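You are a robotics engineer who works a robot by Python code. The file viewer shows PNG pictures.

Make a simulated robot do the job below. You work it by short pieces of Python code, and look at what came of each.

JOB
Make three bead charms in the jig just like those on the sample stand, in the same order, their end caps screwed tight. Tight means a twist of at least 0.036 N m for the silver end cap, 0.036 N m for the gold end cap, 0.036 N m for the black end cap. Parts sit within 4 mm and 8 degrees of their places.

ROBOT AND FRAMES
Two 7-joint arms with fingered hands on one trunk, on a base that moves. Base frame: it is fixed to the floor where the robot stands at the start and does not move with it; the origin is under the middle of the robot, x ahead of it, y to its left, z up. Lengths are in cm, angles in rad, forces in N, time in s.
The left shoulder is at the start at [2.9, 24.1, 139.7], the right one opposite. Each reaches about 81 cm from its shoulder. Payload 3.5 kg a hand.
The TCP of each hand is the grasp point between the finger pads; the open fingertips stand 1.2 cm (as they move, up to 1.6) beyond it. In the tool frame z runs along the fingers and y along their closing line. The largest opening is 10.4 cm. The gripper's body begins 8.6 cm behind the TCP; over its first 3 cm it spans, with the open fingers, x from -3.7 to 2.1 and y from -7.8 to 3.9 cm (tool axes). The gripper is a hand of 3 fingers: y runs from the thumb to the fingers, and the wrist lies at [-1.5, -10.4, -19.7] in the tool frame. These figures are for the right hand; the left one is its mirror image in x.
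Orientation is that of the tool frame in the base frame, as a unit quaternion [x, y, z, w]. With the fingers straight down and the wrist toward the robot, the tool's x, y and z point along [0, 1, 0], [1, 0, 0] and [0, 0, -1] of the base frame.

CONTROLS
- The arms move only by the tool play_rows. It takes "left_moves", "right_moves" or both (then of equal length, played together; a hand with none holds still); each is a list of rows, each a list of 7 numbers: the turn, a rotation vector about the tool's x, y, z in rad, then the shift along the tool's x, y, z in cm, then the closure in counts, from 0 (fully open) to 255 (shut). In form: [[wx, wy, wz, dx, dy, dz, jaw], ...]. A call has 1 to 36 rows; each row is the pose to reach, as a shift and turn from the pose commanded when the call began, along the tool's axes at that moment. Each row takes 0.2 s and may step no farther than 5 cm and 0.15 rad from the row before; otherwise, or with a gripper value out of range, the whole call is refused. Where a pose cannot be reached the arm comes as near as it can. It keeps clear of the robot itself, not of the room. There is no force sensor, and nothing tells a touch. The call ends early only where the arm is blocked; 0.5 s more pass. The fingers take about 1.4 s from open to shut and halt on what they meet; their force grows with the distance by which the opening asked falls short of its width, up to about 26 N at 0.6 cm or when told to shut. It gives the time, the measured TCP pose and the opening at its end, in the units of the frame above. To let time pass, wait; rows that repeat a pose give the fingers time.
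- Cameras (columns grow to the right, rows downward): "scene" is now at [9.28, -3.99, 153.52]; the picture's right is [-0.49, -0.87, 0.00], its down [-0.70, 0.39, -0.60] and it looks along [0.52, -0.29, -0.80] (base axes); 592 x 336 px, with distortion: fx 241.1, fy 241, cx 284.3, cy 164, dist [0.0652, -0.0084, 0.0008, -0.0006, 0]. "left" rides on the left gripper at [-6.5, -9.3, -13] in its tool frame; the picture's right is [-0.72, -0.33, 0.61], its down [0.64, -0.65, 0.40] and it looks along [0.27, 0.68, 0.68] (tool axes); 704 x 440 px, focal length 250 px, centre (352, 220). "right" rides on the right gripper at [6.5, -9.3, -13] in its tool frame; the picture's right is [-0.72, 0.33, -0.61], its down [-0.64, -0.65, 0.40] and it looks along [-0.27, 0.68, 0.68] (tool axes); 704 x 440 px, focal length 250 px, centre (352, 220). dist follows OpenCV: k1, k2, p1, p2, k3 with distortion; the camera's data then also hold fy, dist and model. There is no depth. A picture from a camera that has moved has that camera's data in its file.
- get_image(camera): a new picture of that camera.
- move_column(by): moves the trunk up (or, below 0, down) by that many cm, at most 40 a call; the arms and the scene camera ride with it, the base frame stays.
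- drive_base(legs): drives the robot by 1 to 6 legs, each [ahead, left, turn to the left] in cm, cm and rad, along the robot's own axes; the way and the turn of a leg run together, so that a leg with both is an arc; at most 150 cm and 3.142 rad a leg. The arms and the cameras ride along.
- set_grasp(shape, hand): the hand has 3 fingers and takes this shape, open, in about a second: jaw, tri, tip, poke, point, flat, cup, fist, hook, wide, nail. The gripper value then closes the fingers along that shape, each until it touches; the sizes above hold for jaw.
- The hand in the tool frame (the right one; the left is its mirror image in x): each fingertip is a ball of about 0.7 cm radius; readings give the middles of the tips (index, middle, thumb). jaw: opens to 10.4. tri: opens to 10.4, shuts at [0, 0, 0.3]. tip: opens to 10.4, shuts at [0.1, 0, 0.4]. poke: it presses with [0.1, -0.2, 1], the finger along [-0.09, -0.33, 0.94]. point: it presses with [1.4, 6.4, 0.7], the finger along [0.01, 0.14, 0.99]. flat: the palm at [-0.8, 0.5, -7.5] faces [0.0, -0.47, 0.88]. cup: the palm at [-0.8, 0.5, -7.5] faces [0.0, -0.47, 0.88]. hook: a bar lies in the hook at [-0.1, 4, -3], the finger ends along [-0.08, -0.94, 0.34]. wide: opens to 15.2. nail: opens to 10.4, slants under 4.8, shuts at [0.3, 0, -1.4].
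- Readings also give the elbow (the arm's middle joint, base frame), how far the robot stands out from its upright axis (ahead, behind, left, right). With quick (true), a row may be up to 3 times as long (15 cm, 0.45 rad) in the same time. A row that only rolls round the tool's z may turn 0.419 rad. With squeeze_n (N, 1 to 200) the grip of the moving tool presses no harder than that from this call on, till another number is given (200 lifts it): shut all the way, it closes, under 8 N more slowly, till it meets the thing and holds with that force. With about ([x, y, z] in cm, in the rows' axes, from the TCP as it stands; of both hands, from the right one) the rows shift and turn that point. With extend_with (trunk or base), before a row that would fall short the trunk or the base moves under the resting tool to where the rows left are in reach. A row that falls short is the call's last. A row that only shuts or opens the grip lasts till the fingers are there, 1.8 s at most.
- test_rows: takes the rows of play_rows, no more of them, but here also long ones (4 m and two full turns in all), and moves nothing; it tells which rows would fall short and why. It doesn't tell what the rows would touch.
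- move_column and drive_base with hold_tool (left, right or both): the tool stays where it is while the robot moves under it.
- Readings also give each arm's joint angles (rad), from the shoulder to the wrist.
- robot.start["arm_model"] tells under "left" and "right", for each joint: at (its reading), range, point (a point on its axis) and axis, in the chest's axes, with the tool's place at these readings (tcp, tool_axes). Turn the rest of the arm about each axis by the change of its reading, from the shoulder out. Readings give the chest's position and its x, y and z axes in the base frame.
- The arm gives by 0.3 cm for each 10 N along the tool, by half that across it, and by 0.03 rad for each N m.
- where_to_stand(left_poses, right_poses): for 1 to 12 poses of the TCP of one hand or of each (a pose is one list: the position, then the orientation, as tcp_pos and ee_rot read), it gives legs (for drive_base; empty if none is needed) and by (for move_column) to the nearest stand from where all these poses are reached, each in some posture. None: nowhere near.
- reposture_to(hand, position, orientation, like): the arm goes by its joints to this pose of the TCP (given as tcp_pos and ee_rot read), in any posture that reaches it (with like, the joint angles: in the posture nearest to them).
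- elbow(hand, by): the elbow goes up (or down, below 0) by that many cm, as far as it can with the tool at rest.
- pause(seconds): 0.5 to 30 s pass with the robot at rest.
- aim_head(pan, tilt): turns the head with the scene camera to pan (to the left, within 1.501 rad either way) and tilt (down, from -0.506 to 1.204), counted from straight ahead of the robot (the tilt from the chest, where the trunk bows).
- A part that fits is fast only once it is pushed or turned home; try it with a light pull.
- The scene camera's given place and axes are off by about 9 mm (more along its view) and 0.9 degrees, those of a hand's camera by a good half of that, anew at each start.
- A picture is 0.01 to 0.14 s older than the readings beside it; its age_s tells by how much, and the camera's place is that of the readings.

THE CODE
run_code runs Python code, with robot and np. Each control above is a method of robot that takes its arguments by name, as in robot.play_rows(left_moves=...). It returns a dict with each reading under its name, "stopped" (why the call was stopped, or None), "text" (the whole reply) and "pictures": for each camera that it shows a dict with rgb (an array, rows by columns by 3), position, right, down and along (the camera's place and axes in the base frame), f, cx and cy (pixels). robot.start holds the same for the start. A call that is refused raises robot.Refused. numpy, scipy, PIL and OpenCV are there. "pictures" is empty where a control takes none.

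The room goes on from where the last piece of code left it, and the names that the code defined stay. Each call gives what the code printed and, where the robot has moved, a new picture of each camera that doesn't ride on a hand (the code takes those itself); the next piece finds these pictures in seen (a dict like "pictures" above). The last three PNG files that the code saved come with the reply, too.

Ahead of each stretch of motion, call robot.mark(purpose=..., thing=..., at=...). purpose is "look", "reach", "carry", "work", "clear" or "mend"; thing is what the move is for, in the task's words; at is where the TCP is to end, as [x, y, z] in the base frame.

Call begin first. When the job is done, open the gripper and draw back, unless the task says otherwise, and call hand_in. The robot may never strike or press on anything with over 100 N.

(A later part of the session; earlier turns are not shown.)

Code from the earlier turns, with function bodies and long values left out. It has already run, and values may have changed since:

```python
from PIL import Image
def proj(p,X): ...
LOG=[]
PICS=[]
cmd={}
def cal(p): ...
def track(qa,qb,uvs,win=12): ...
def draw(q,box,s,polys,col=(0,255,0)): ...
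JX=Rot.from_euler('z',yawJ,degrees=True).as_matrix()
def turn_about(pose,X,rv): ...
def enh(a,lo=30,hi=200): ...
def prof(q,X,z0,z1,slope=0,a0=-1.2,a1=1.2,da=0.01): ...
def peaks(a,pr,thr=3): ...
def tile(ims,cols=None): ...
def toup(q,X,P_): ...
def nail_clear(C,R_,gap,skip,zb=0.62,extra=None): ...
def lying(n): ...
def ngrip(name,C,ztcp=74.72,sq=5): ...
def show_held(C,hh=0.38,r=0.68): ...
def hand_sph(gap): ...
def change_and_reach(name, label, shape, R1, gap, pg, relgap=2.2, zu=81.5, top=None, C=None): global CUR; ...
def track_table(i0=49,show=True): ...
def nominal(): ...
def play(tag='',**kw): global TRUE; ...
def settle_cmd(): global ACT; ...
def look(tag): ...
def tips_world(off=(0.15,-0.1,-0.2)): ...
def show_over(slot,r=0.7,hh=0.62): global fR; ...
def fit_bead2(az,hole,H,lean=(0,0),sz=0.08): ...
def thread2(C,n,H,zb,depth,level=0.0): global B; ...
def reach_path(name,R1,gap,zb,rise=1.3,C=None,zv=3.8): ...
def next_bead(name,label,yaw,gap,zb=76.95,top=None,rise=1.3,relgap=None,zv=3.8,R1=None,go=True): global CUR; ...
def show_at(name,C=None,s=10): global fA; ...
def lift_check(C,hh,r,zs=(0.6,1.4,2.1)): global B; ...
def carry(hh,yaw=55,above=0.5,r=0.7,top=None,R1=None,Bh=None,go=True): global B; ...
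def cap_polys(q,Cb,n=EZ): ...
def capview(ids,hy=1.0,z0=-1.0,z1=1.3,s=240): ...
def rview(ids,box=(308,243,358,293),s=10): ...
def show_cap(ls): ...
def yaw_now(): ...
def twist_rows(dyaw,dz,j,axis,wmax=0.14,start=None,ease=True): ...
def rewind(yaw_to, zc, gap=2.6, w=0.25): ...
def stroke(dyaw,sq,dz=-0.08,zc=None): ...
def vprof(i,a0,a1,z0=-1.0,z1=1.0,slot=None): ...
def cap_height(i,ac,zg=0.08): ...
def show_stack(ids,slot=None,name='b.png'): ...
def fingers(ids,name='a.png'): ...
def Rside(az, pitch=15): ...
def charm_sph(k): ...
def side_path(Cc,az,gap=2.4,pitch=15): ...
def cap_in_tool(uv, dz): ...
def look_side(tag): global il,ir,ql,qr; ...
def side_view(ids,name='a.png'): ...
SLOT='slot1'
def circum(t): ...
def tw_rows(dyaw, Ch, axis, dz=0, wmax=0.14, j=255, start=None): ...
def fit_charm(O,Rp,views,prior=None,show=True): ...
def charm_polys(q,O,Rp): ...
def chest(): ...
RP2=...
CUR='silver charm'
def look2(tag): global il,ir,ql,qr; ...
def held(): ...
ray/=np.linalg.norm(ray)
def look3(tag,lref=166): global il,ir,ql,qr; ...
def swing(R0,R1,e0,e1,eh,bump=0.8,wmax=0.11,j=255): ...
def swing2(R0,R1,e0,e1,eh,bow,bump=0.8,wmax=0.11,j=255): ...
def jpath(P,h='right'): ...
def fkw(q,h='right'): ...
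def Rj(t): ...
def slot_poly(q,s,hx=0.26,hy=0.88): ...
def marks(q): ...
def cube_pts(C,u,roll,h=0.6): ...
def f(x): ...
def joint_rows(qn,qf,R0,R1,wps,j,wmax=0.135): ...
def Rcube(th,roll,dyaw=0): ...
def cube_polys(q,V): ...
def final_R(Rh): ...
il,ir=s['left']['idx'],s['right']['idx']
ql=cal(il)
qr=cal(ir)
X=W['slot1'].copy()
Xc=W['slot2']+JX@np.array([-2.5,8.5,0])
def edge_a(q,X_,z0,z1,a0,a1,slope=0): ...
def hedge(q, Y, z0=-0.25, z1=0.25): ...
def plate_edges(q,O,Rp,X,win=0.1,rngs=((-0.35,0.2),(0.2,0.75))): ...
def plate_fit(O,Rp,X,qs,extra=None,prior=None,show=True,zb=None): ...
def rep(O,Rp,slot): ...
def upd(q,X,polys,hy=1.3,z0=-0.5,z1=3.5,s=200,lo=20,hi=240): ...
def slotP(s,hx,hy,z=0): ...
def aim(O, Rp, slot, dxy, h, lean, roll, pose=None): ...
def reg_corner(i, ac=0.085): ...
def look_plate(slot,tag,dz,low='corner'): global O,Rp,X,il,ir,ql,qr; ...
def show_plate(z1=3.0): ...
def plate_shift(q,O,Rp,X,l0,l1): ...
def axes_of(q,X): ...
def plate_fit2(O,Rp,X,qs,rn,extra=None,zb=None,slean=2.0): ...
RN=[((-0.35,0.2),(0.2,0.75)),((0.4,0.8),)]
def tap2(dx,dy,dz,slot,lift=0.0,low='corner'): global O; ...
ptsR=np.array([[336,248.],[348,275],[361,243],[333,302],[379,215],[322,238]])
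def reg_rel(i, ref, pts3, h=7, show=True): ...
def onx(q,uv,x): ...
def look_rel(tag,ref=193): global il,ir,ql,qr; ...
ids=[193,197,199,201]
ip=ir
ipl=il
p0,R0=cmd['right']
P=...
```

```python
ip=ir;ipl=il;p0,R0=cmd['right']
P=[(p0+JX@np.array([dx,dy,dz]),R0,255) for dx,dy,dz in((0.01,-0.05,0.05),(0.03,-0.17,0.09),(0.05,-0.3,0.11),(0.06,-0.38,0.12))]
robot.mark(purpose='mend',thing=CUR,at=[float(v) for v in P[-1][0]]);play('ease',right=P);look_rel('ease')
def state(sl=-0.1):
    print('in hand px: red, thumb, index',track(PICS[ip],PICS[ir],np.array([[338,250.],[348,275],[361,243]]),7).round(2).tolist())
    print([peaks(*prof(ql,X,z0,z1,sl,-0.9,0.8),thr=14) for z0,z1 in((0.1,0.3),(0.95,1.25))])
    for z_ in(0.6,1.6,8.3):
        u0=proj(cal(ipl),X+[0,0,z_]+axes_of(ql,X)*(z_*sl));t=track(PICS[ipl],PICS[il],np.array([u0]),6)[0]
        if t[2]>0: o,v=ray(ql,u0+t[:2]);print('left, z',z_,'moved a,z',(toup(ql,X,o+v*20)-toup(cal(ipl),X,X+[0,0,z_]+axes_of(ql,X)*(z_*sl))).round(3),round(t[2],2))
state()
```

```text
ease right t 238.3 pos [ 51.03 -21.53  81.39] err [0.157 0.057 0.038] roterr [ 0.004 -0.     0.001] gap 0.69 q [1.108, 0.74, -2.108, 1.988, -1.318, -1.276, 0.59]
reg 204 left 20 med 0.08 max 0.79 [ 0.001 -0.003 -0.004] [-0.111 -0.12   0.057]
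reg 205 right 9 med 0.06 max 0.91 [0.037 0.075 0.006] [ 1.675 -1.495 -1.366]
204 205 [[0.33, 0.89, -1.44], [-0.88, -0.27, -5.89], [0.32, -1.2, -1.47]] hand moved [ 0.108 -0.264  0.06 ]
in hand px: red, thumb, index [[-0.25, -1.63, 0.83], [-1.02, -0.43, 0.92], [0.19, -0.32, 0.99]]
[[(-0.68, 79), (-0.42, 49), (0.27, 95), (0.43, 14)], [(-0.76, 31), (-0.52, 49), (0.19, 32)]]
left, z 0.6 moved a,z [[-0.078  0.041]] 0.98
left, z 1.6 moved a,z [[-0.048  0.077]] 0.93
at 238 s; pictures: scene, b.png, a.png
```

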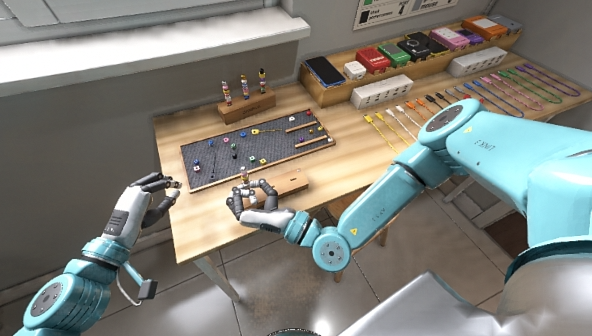

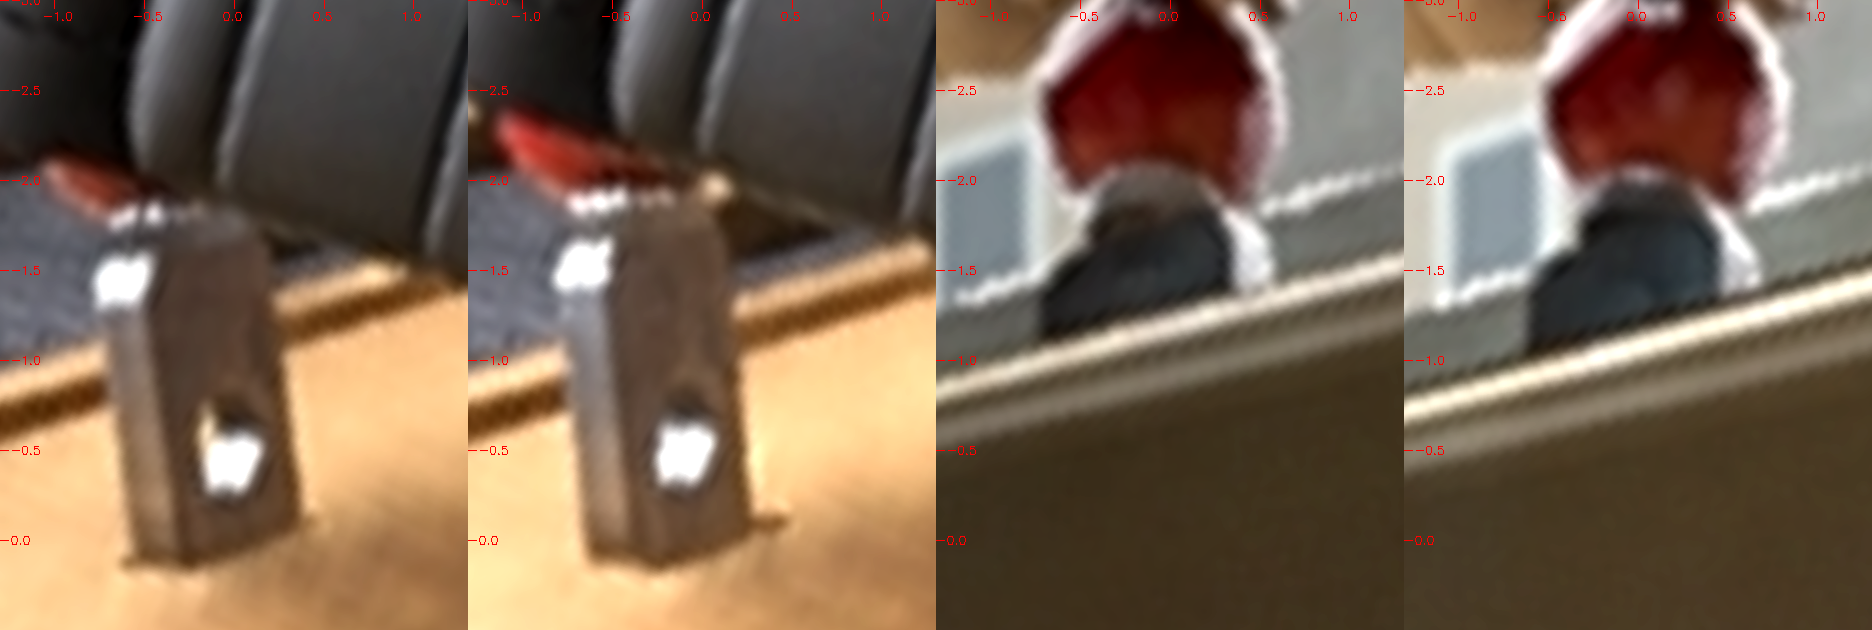

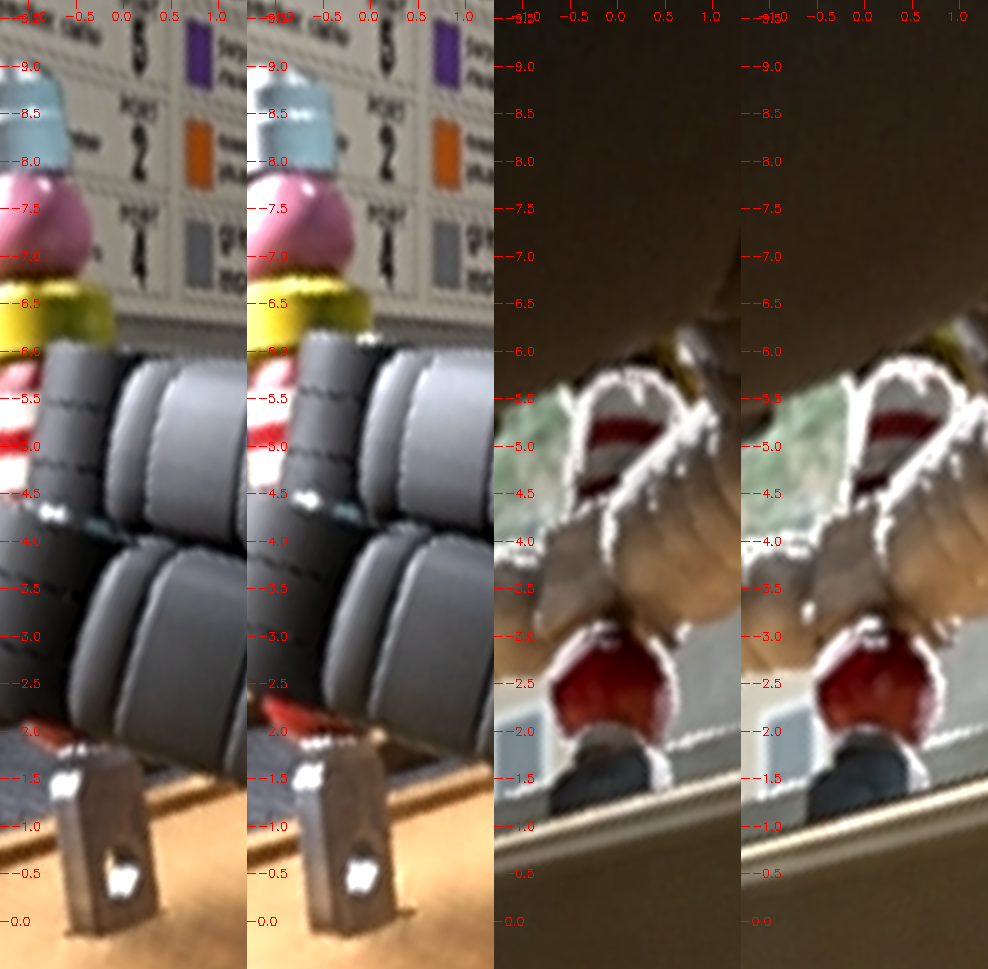

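```python
ip=ir;ipl=il;p0,R0=cmd['right']
P=[(p0+JX@np.array([dx,dy,dz]),R0,255) for dx,dy,dz in((-0.07,-0.1,0.0),(-0.14,-0.19,0.0),(-0.16,-0.21,-0.04),(-0.16,-0.21,-0.1))]
robot.mark(purpose='mend',thing=CUR,at=[float(v) for v in P[-1][0]]);play('back',right=P);look_rel('back');state(-0.08)
```

```text
back right t 239.2 pos [ 50.71 -21.89  81.4 ] err [ 0.017 -0.11   0.148] roterr [0.    0.003 0.002] gap 0.67 q [1.107, 0.75, -2.112, 1.993, -1.326, -1.276, 0.595]
reg 206 left 20 med 0.16 max 0.71 [ 0.018 -0.003  0.004] [-0.27  -0.23   0.084]
reg 207 right 10 med 0.11 max 0.65 [ 0.092 -0.012 -0.014] [-1.068 -0.052  0.135]
206 207 [[0.33, 0.89, -1.44], [-0.88, -0.27, -5.89], [0.32, -1.2, -1.47]] hand moved [-0.122 -0.34  -0.037]
in hand px: red, thumb, index [[-0.25, -0.76, 0.94], [0.42, -0.02, 0.92], [-0.0, -0.04, 1.0]]
[[(-0.41, 81), (-0.16, 35), (0.46, 68)], [(-0.45, 22), (-0.23, 52), (0.27, 14), (0.4, 66)]]
left, z 1.6 moved a,z [[0.264 0.043]] 0.9
at 239 s; pictures: scene, b.png, a.png
```

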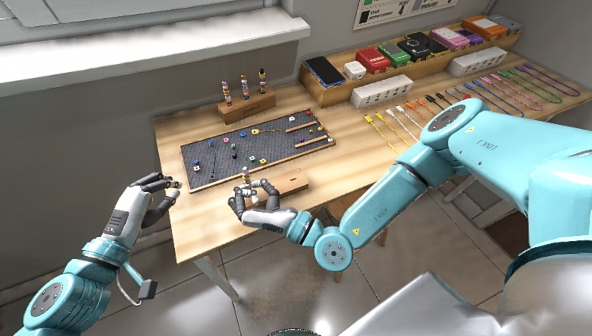

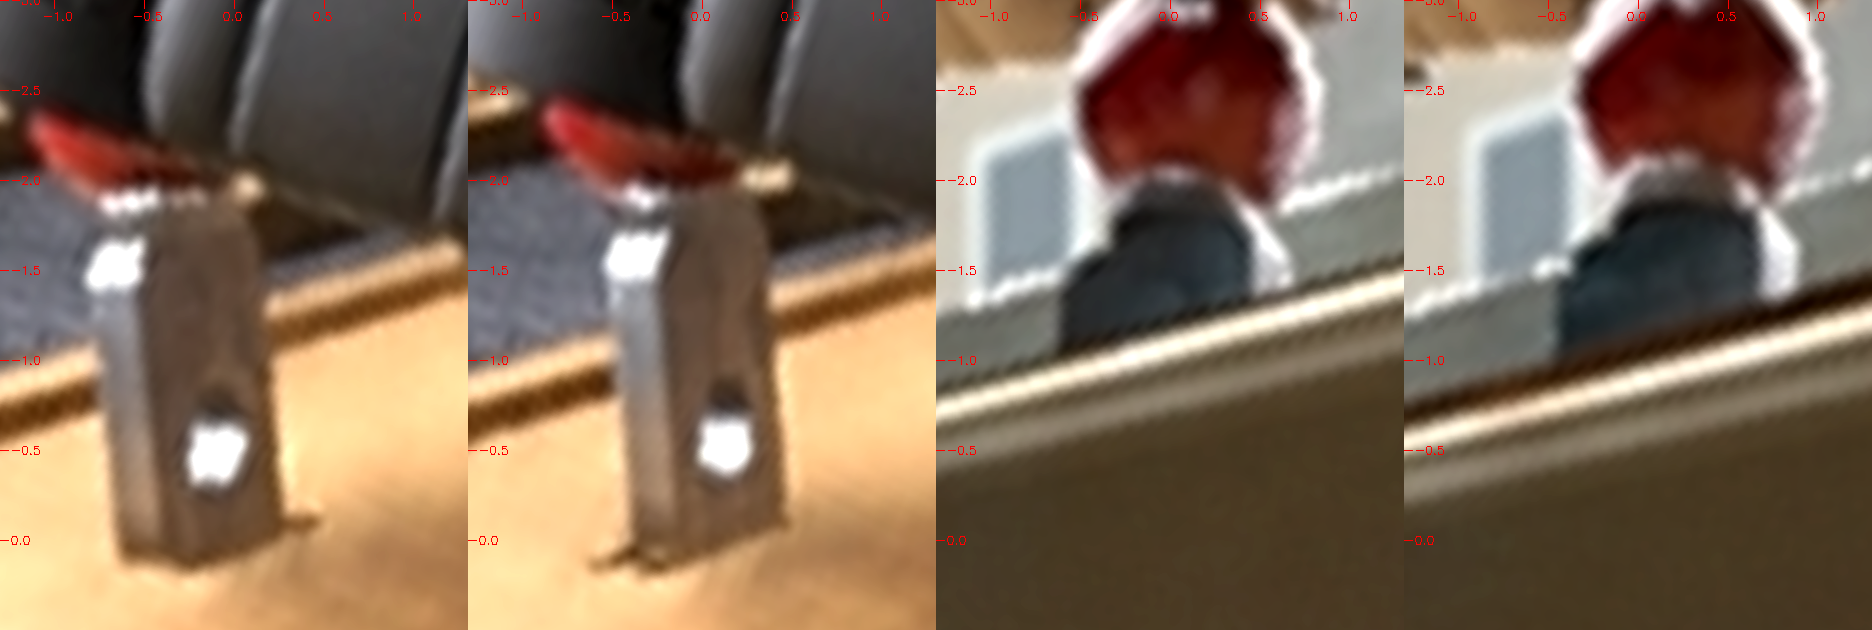

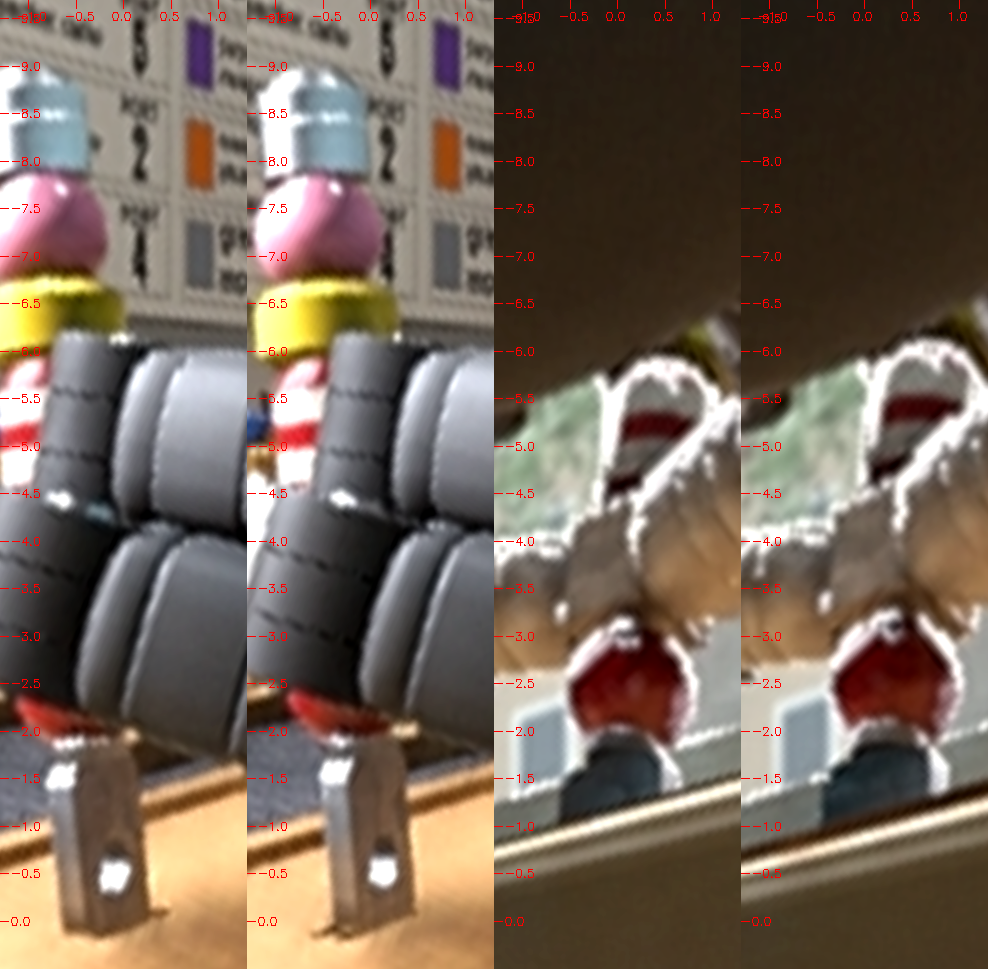

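```python
ip=ir;ipl=il;p0,R0=cmd['right']
P=[(p0+JX@np.array([dx,dy,dz]),R0,255) for dx,dy,dz in((0,0,-0.07),(0.02,0,-0.1),(0.09,0.01,-0.11),(0.16,0.02,-0.13),(0.2,0.02,-0.17),(0.2,0.02,-0.26))]
robot.mark(purpose='mend',thing=CUR,at=[float(v) for v in P[-1][0]]);play('enter',right=P);look_rel('enter');state(-0.1)
```

```text
enter right t 240.7 pos [ 50.89 -21.73  81.25] err [-0.004  0.05   0.258] roterr [ 0.004 -0.     0.001] gap 0.65 q [1.103, 0.742, -2.108, 1.976, -1.328, -1.274, 0.604]
reg 208 left 20 med 0.11 max 0.98 [ 0.016 -0.018 -0.017] [-0.169 -0.413  0.322]
reg 209 right 9 med 0.06 max 0.83 [ 0.076  0.018 -0.034] [-1.156 -4.445 -2.265]
208 209 [[0.38, 0.91, -1.34], [-0.88, -0.27, -5.89], [0.18, -1.36, -1.48]] hand moved [ 0.21   0.121 -0.2  ]
in hand px: red, thumb, index [[2.72, 2.41, 0.9], [0.83, 0.85, 0.97], [0.25, -0.07, 0.94]]
[[(-0.44, 75), (-0.19, 29), (0.43, 76), (0.51, 19)], [(-0.72, 15), (-0.55, 40), (-0.31, 35), (0.21, 14), (0.31, 57)]]
left, z 0.6 moved a,z [[-0.043 -0.075]] 0.99
left, z 1.6 moved a,z [[-0.095 -0.078]] 0.98
left, z 8.3 moved a,z [[ 0.07  -0.135]] 0.49
at 241 s; pictures: scene, b.png, a.png
```

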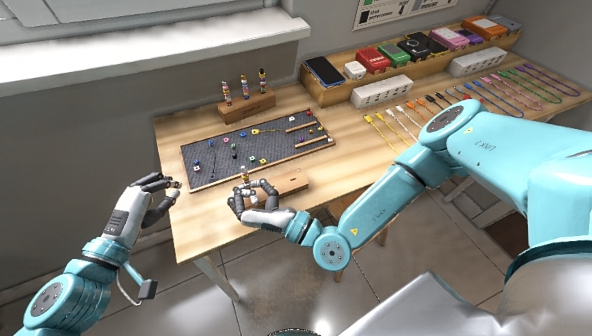

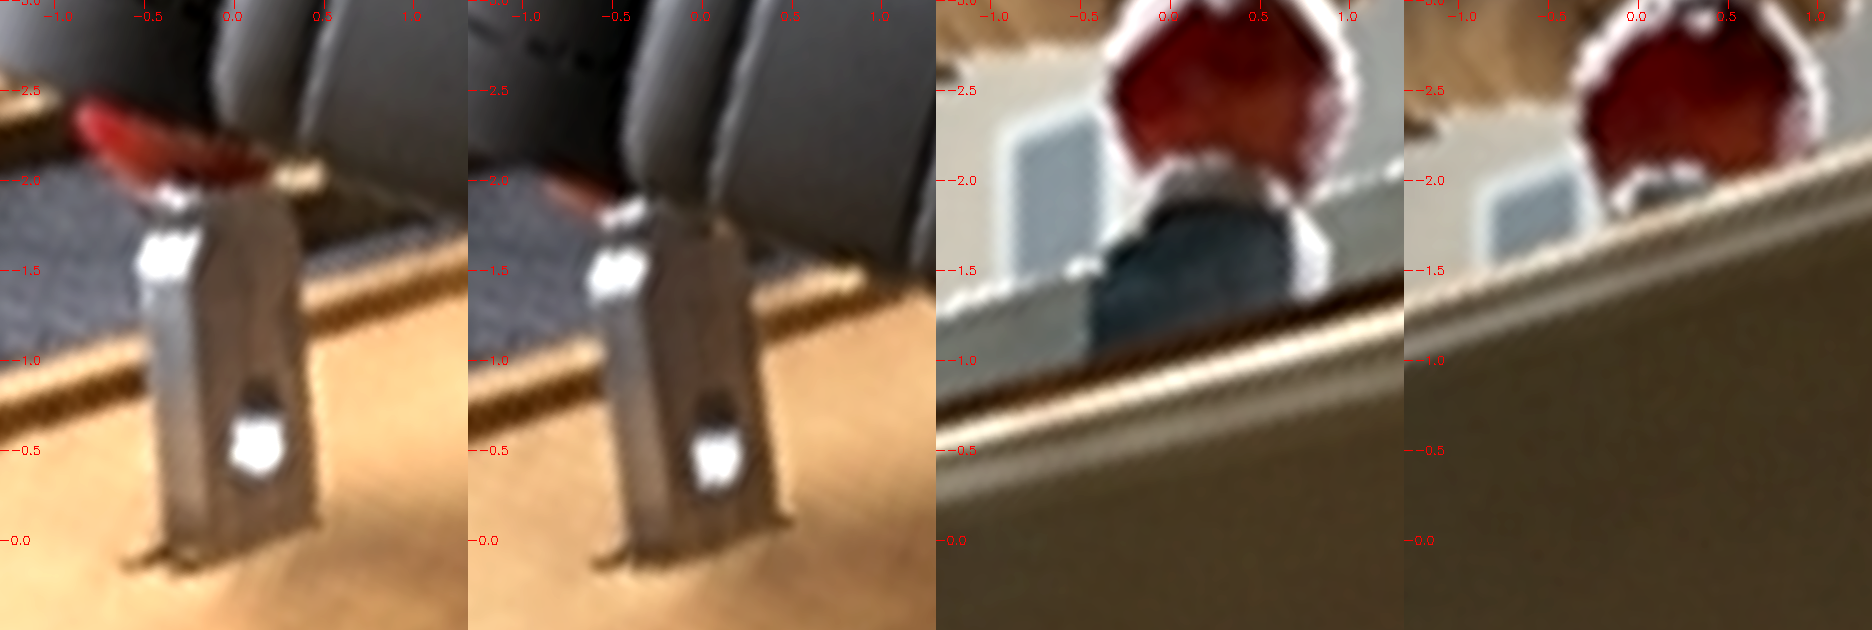

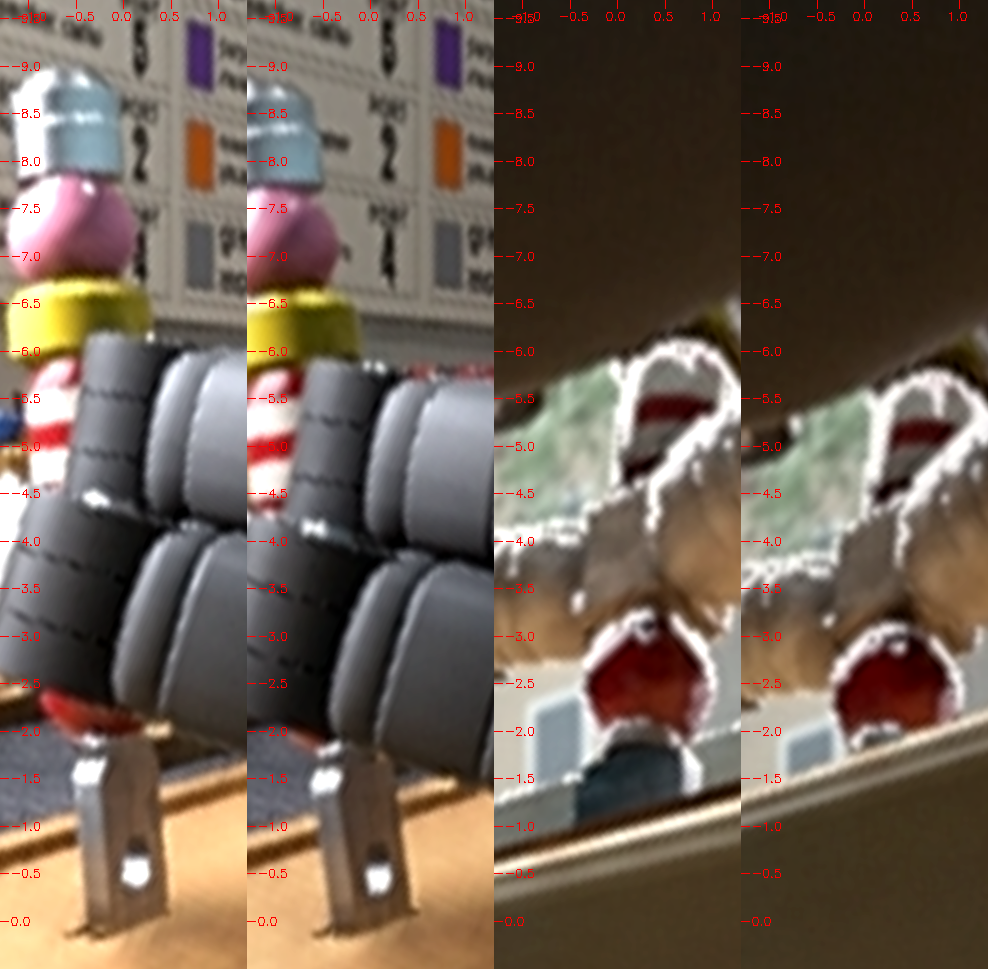

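```python
ip=ir;ipl=il;p0,R0=cmd['right']
P=[(p0+JX@np.array([dx,dy,dz]),R0,255) for dx,dy,dz in((-0.02,0.08,0.02),(-0.03,0.18,0.04),(-0.03,0.28,0.05),(-0.03,0.37,0.04),(-0.03,0.42,0.02))]
robot.mark(purpose='mend',thing=CUR,at=[float(v) for v in P[-1][0]]);play('slide',right=P);look_rel('slide');state(-0.15)
```

```text
slide right t 242.0 pos [ 50.78 -21.23  81.21] err [-0.125  0.129  0.198] roterr [0.001 0.    0.   ] gap 0.65 q [1.098, 0.731, -2.101, 1.979, -1.319, -1.276, 0.586]
reg 210 left 20 med 0.11 max 0.89 [ 0.004 -0.011 -0.004] [-0.152 -0.046 -0.057]
reg 211 right 9 med 0.04 max 1.17 [ 0.012 -0.056 -0.017] [-0.366 -1.467 -1.337]
210 211 [[0.38, 0.91, -1.34], [-0.88, -0.27, -5.89], [0.18, -1.36, -1.48]] hand moved [-0.132  0.487  0.02 ]
in hand px: red, thumb, index [[-0.22, 1.76, 0.93], [0.16, 0.34, 0.98], [-0.18, 0.2, 0.98]]
[[(-0.47, 72), (-0.22, 15), (0.4, 68)], [(-0.61, 40), (-0.35, 33), (0.28, 40)]]
left, z 0.6 moved a,z [[-0.046  0.037]] 0.99
left, z 1.6 moved a,z [[-0.044 -0.022]] 0.97
at 242 s; pictures: scene, b.png, a.png
```

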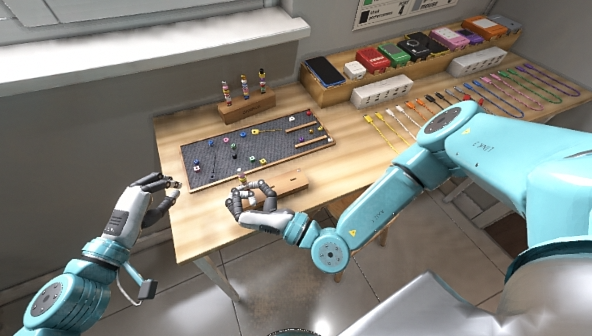

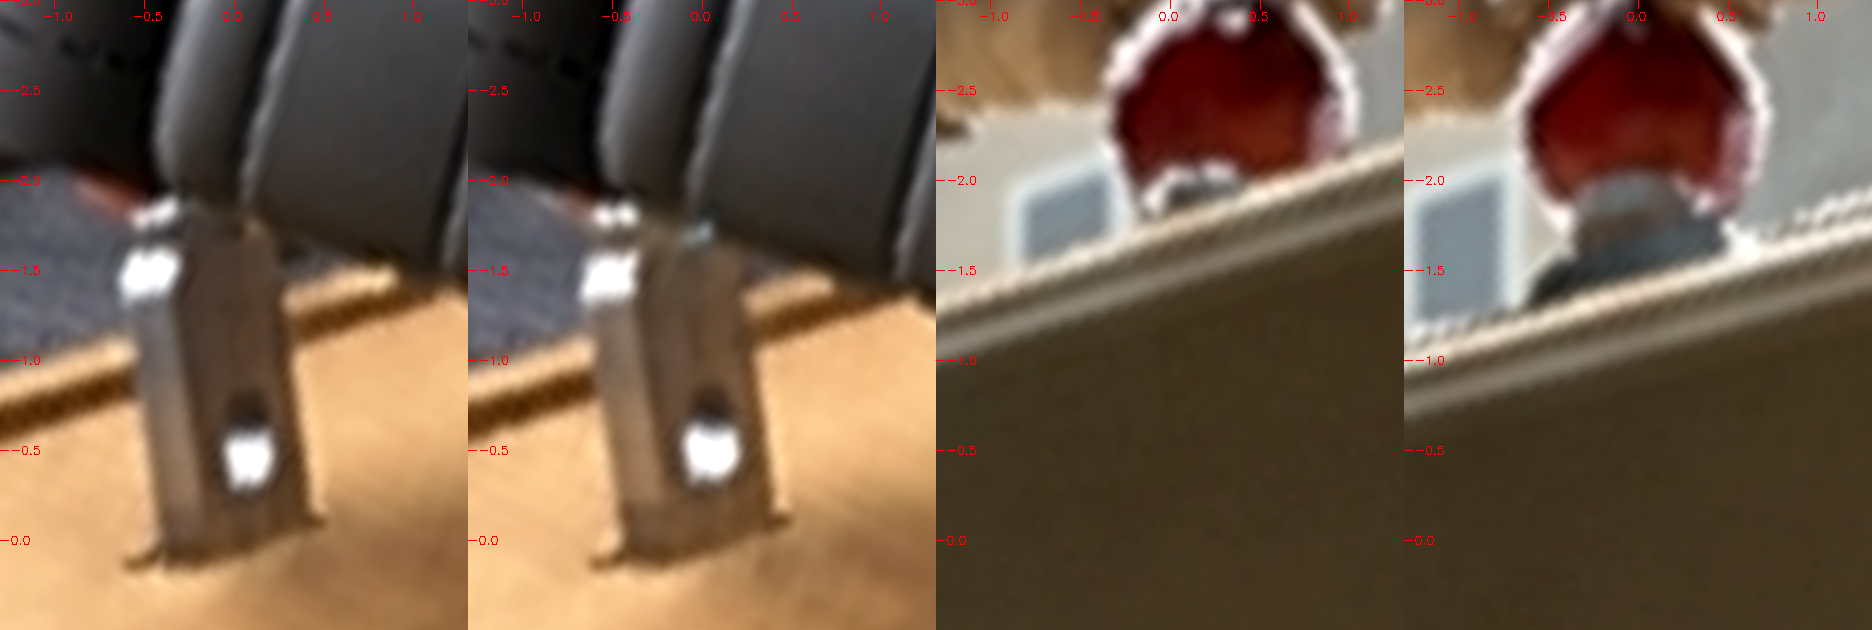

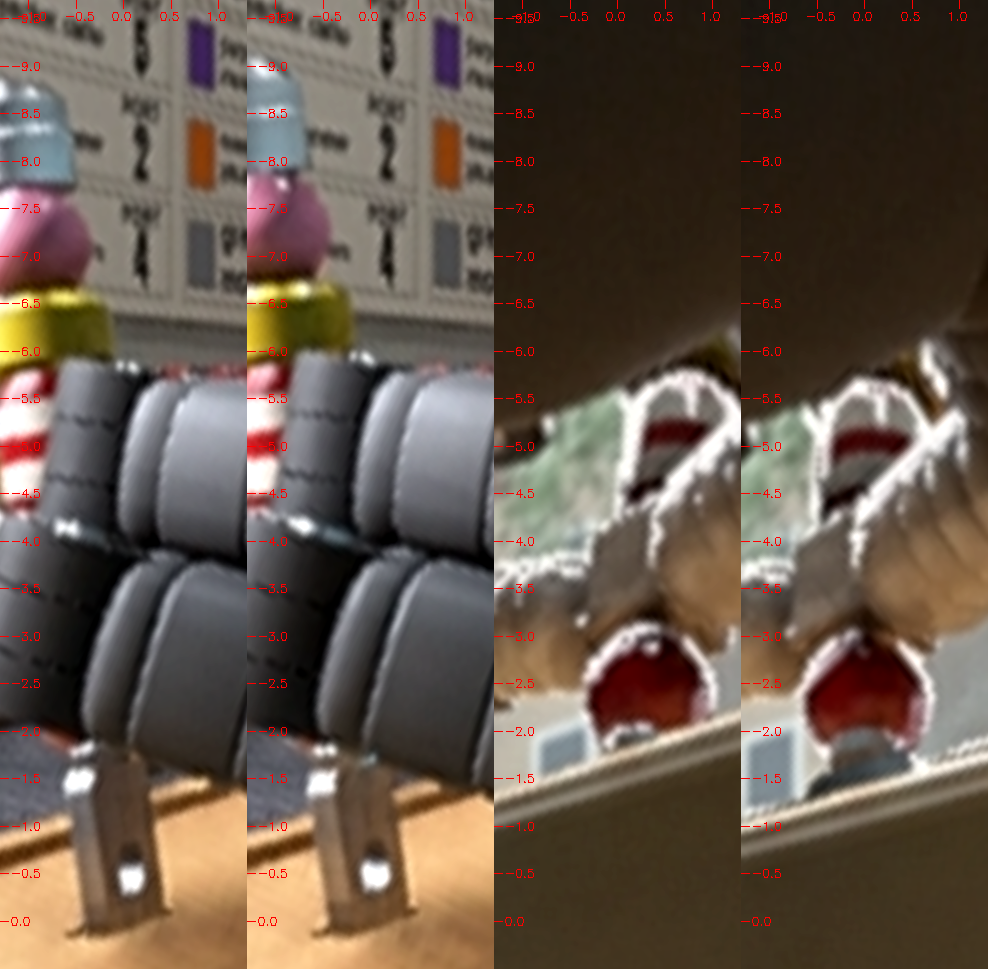

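```python
ip=ir;ipl=il;p0,R0=cmd['right'];d=JX@np.array([-0.33,-0.2,0]);ax=p0+d+R0@np.array([0.3,-0.1,-1.3])
P=[(p0+d*0.4+[0,0,0.02],R0,255),(p0+d*0.85+[0,0,0.06],R0,255),(p0+d+[0,0,0.15],R0,255),(p0+d+[0,0,0.42],R0,255)]
for f_,z_ in((0.3,0.55),(0.75,0.58),(1,0.58),(1,0.48)):
    p_,R_=turn_about((p0+d,R0),ax,[0,0,np.radians(-4.5*f_)]);P.append((p_+[0,0,z_],R_,255))
robot.mark(purpose='mend',thing=CUR,at=[float(v) for v in P[-1][0]]);play('square',right=P);look_rel('square');state(-0.03)
```

```text
square right t 243.9 pos [ 50.49 -21.64  81.45] err [-0.059 -0.015 -0.042] roterr [ 0.005 -0.004 -0.003] gap 0.65 q [1.068, 0.702, -2.086, 1.998, -1.271, -1.363, 0.513]
reg 212 left 19 med 0.1 max 2.0 [-0.013 -0.002  0.004] [-0.131  0.286 -0.228]
reg 213 right 11 med 0.04 max 0.97 [-0.118 -0.027  0.074] [0.651 1.487 0.9  ]
212 213 [[0.34, 0.87, -1.47], [-0.88, -0.27, -5.89], [0.28, -1.33, -1.44]] hand moved [-0.318 -0.404  0.285]
in hand px: red, thumb, index [[-2.52, -2.75, 0.85], [-0.86, -0.89, 0.95], [-0.36, 0.27, 0.98]]
[[(-0.58, 86), (-0.33, 41), (0.24, 15), (0.33, 87)], [(-0.58, 22), (-0.36, 43), (0.35, 47)]]
left, z 0.6 moved a,z [[-0.046  0.138]] 0.96
left, z 1.6 moved a,z [[0.064 0.215]] 0.91
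at 244 s; pictures: scene, b.png, a.png
```

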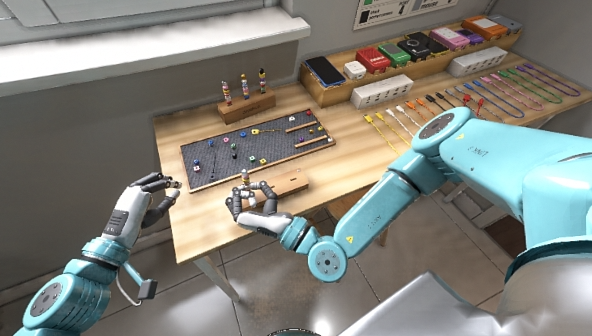

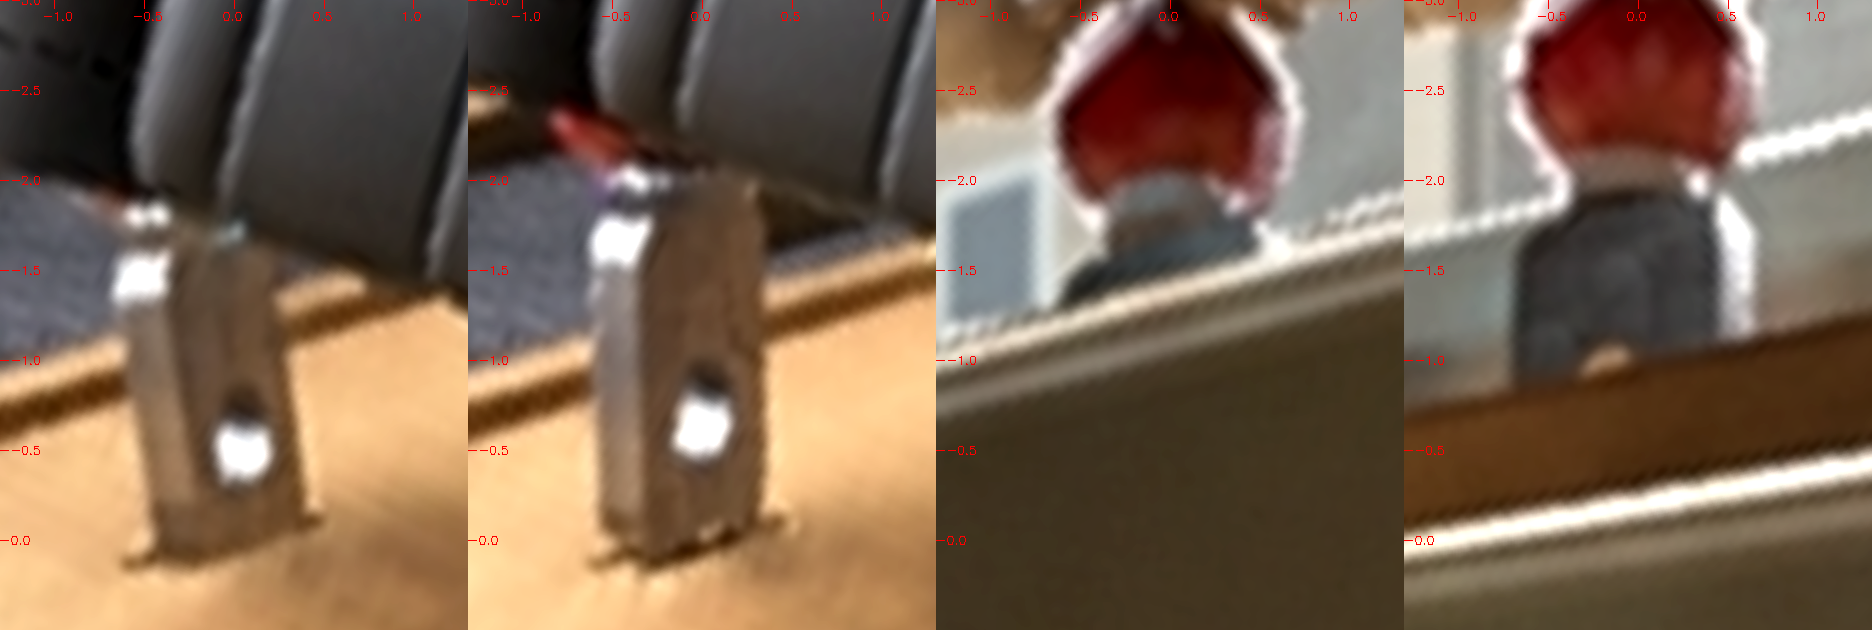

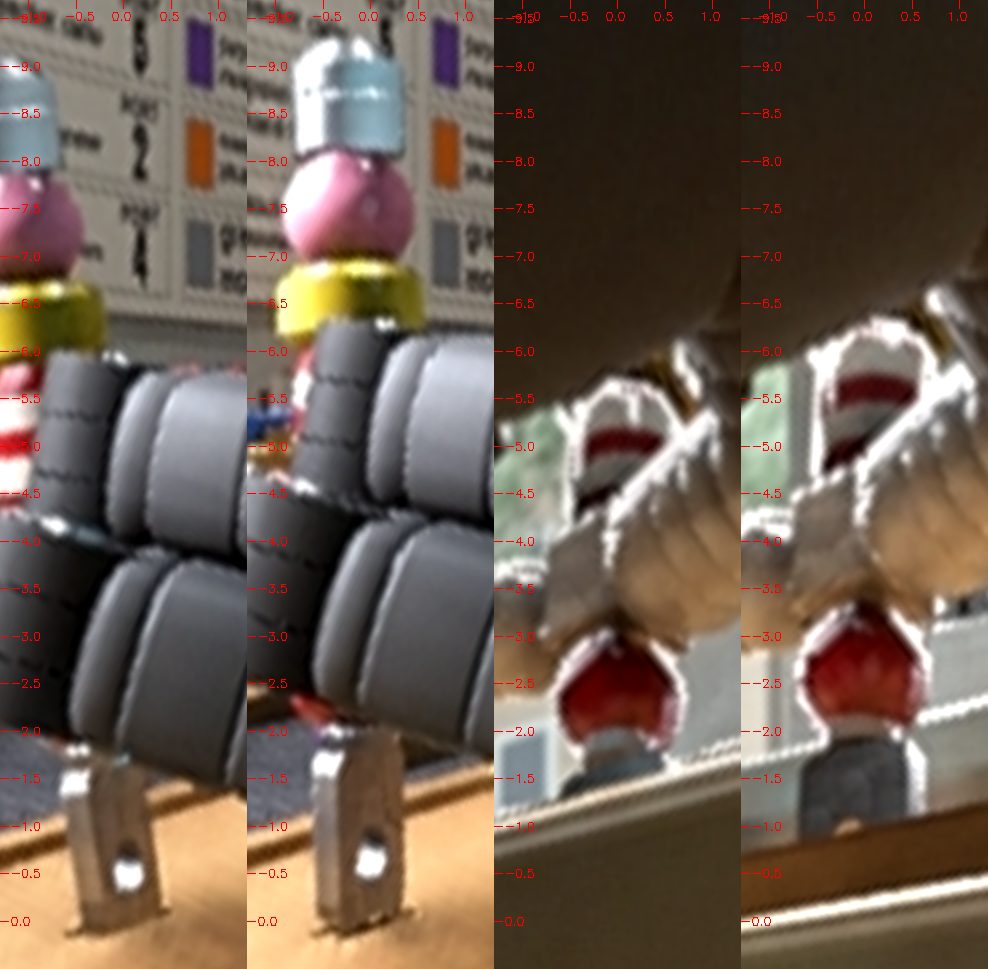

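```python
def corner_a(i): return edge_a(cal(i),Xc,-0.45,-0.12,-0.1,0.3)
print([round(corner_a(i),3) for i in(191,193,213)])
print(peaks(*prof(ql,X,8.2,8.5,0,-1.2,0.9),thr=15),peaks(*prof(qr,X,1.15,1.5,0,-1,1),thr=8),peaks(*prof(qr,X,2.4,2.7,0,-1.2,1.2),thr=15))
O,Rp=plate_fit2(X+[0,0,0.8],RP2.copy(),X,[ql,qr],RN,extra=[[('rod',-0.21,8.35,0.03)],[('rod',0.13,5.6,0.06)]],zb=0.08,slean=4);rep(O,Rp,'slot1');show_plate()
Image.fromarray(np.hstack([upd(cal(i),Xc,[],z0=-1.2,z1=0.6,s=240,lo=10,hi=200) for i in(191,193,213)])).save('a.png')
```

```text
[0.104, 0.082, 0.079]
[(-1.08, 20), (-1.0, 28), (-0.93, 42), (-0.87, 18), (-0.79, 116), (-0.5, 84), (-0.28, 16), (0.31, 26), (0.37, 18), (0.64, 36)] [(-0.7, 59), (-0.58, 8), (0.06, 10), (0.46, 79), (0.64, 76)] [(-1.02, 44), (-0.88, 24), (-0.74, 53), (-0.63, 125), (0.49, 68), (0.63, 72), (0.7, 50)]
cost 5.0 sd [0.01  0.015 0.01 ] [0.759 0.453 0.718] res [ 0.3  0.2 -0.3  0.5 -1.9  0.6 -0.1 -0.4  1.2 -0.5 -0.1  0.   0.4  0.4  0.2]
plate end rel slot [0.036 0.148 0.082] lean x,y deg [ 1.8 -1.6] roll 0.6
at 244 s; pictures: b.png, a.png
```

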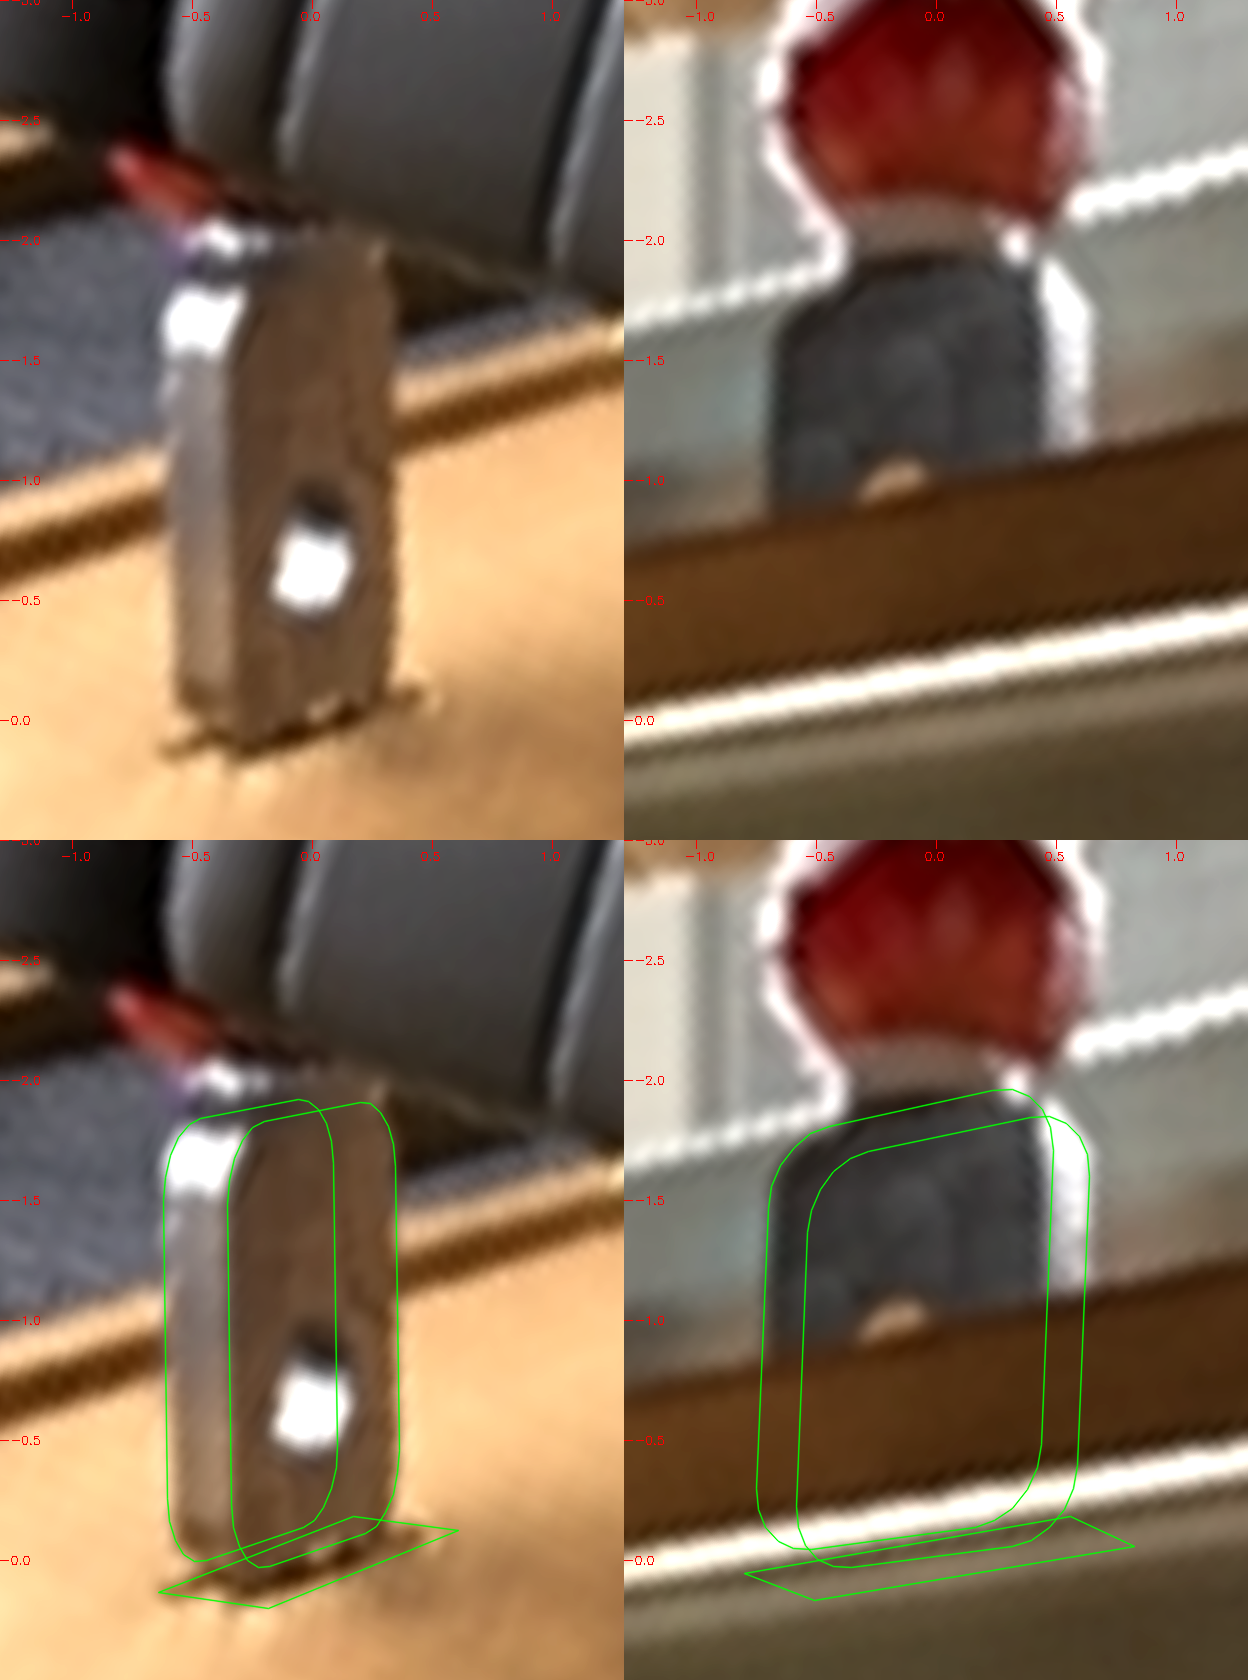

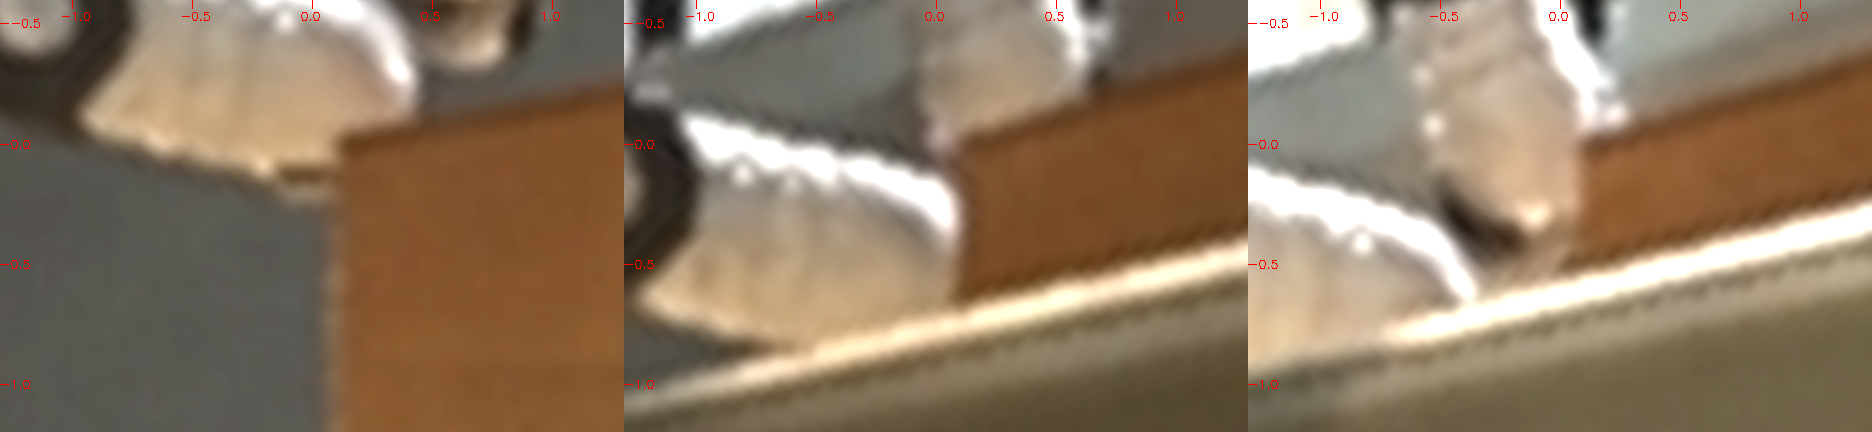

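```python
import inspect
rep(O,Rp,SLOT);print(X,RN)
Image.fromarray(np.vstack([np.hstack([PICS[212]['rgb'] if isinstance(PICS[212],dict) else PICS[212],PICS[213]['rgb'] if isinstance(PICS[213],dict) else PICS[213]])])).resize((1976,618)).save('a.png')
show_plate()
for t in LOG[-14:]: print(t[0],np.round(t[2]['right'][0],3),t[1].get('right_tcp_pos',None),t[1].get('stopped'))
print(LOG[-1][1].keys())
```

```text
plate end rel slot [0.036 0.148 0.082] lean x,y deg [ 1.8 -1.6] roll 0.6
[ 49.198 -21.506  77.35 ] [((-0.35, 0.2), (0.2, 0.75)), ((0.4, 0.8),)]
grip [ 52.556 -18.456  76.078] [52.64, -18.45, 76.1] None
lift [ 52.402 -18.585  78.081] [52.53, -18.6, 78.14] None
swing [ 50.446 -21.524  82.555] [50.39, -21.34, 82.59] None
near [ 50.313 -21.652  81.672] [50.31, -21.57, 81.76] None
tap [ 50.289 -21.901  81.342] [50.16, -21.81, 81.43] None
sweep [ 50.633 -21.875  81.292] [50.48, -21.97, 81.45] None
sweep [ 50.69  -21.298  81.212] [50.79, -21.3, 81.36] None
enter [ 50.529 -21.402  80.912] [50.75, -21.26, 81.28] None
sweep [ 50.851 -21.203  81.232] [50.7, -21.23, 81.42] None
ease [ 50.873 -21.587  81.352] [51.03, -21.53, 81.39] None
back [ 50.693 -21.78   81.252] [50.71, -21.89, 81.4] None
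enter [ 50.894 -21.78   80.992] [50.89, -21.73, 81.25] None
slide [ 50.905 -21.359  81.012] [50.78, -21.23, 81.21] None
square [ 50.549 -21.625  81.492] [50.49, -21.64, 81.45] None
dict_keys(['stopped', 't', 'left_tcp_pos', 'left_ee_rot', 'left_finger_gap', 'left_shape', 'left_fingertips', 'left_joint angles', 'left_elbow', 'right_tcp_pos', 'right_ee_rot', 'right_finger_gap', 'right_shape', 'right_fingertips', 'right_joint angles', 'right_elbow', "right joints allow a turn about the tool's z of", 'trunk travel left (down, up)', 'robot x, y, heading', 'stands out', 'chest position', 'chest axes', 'head pan, tilt'])
at 244 s; pictures: a.png, b.png
```

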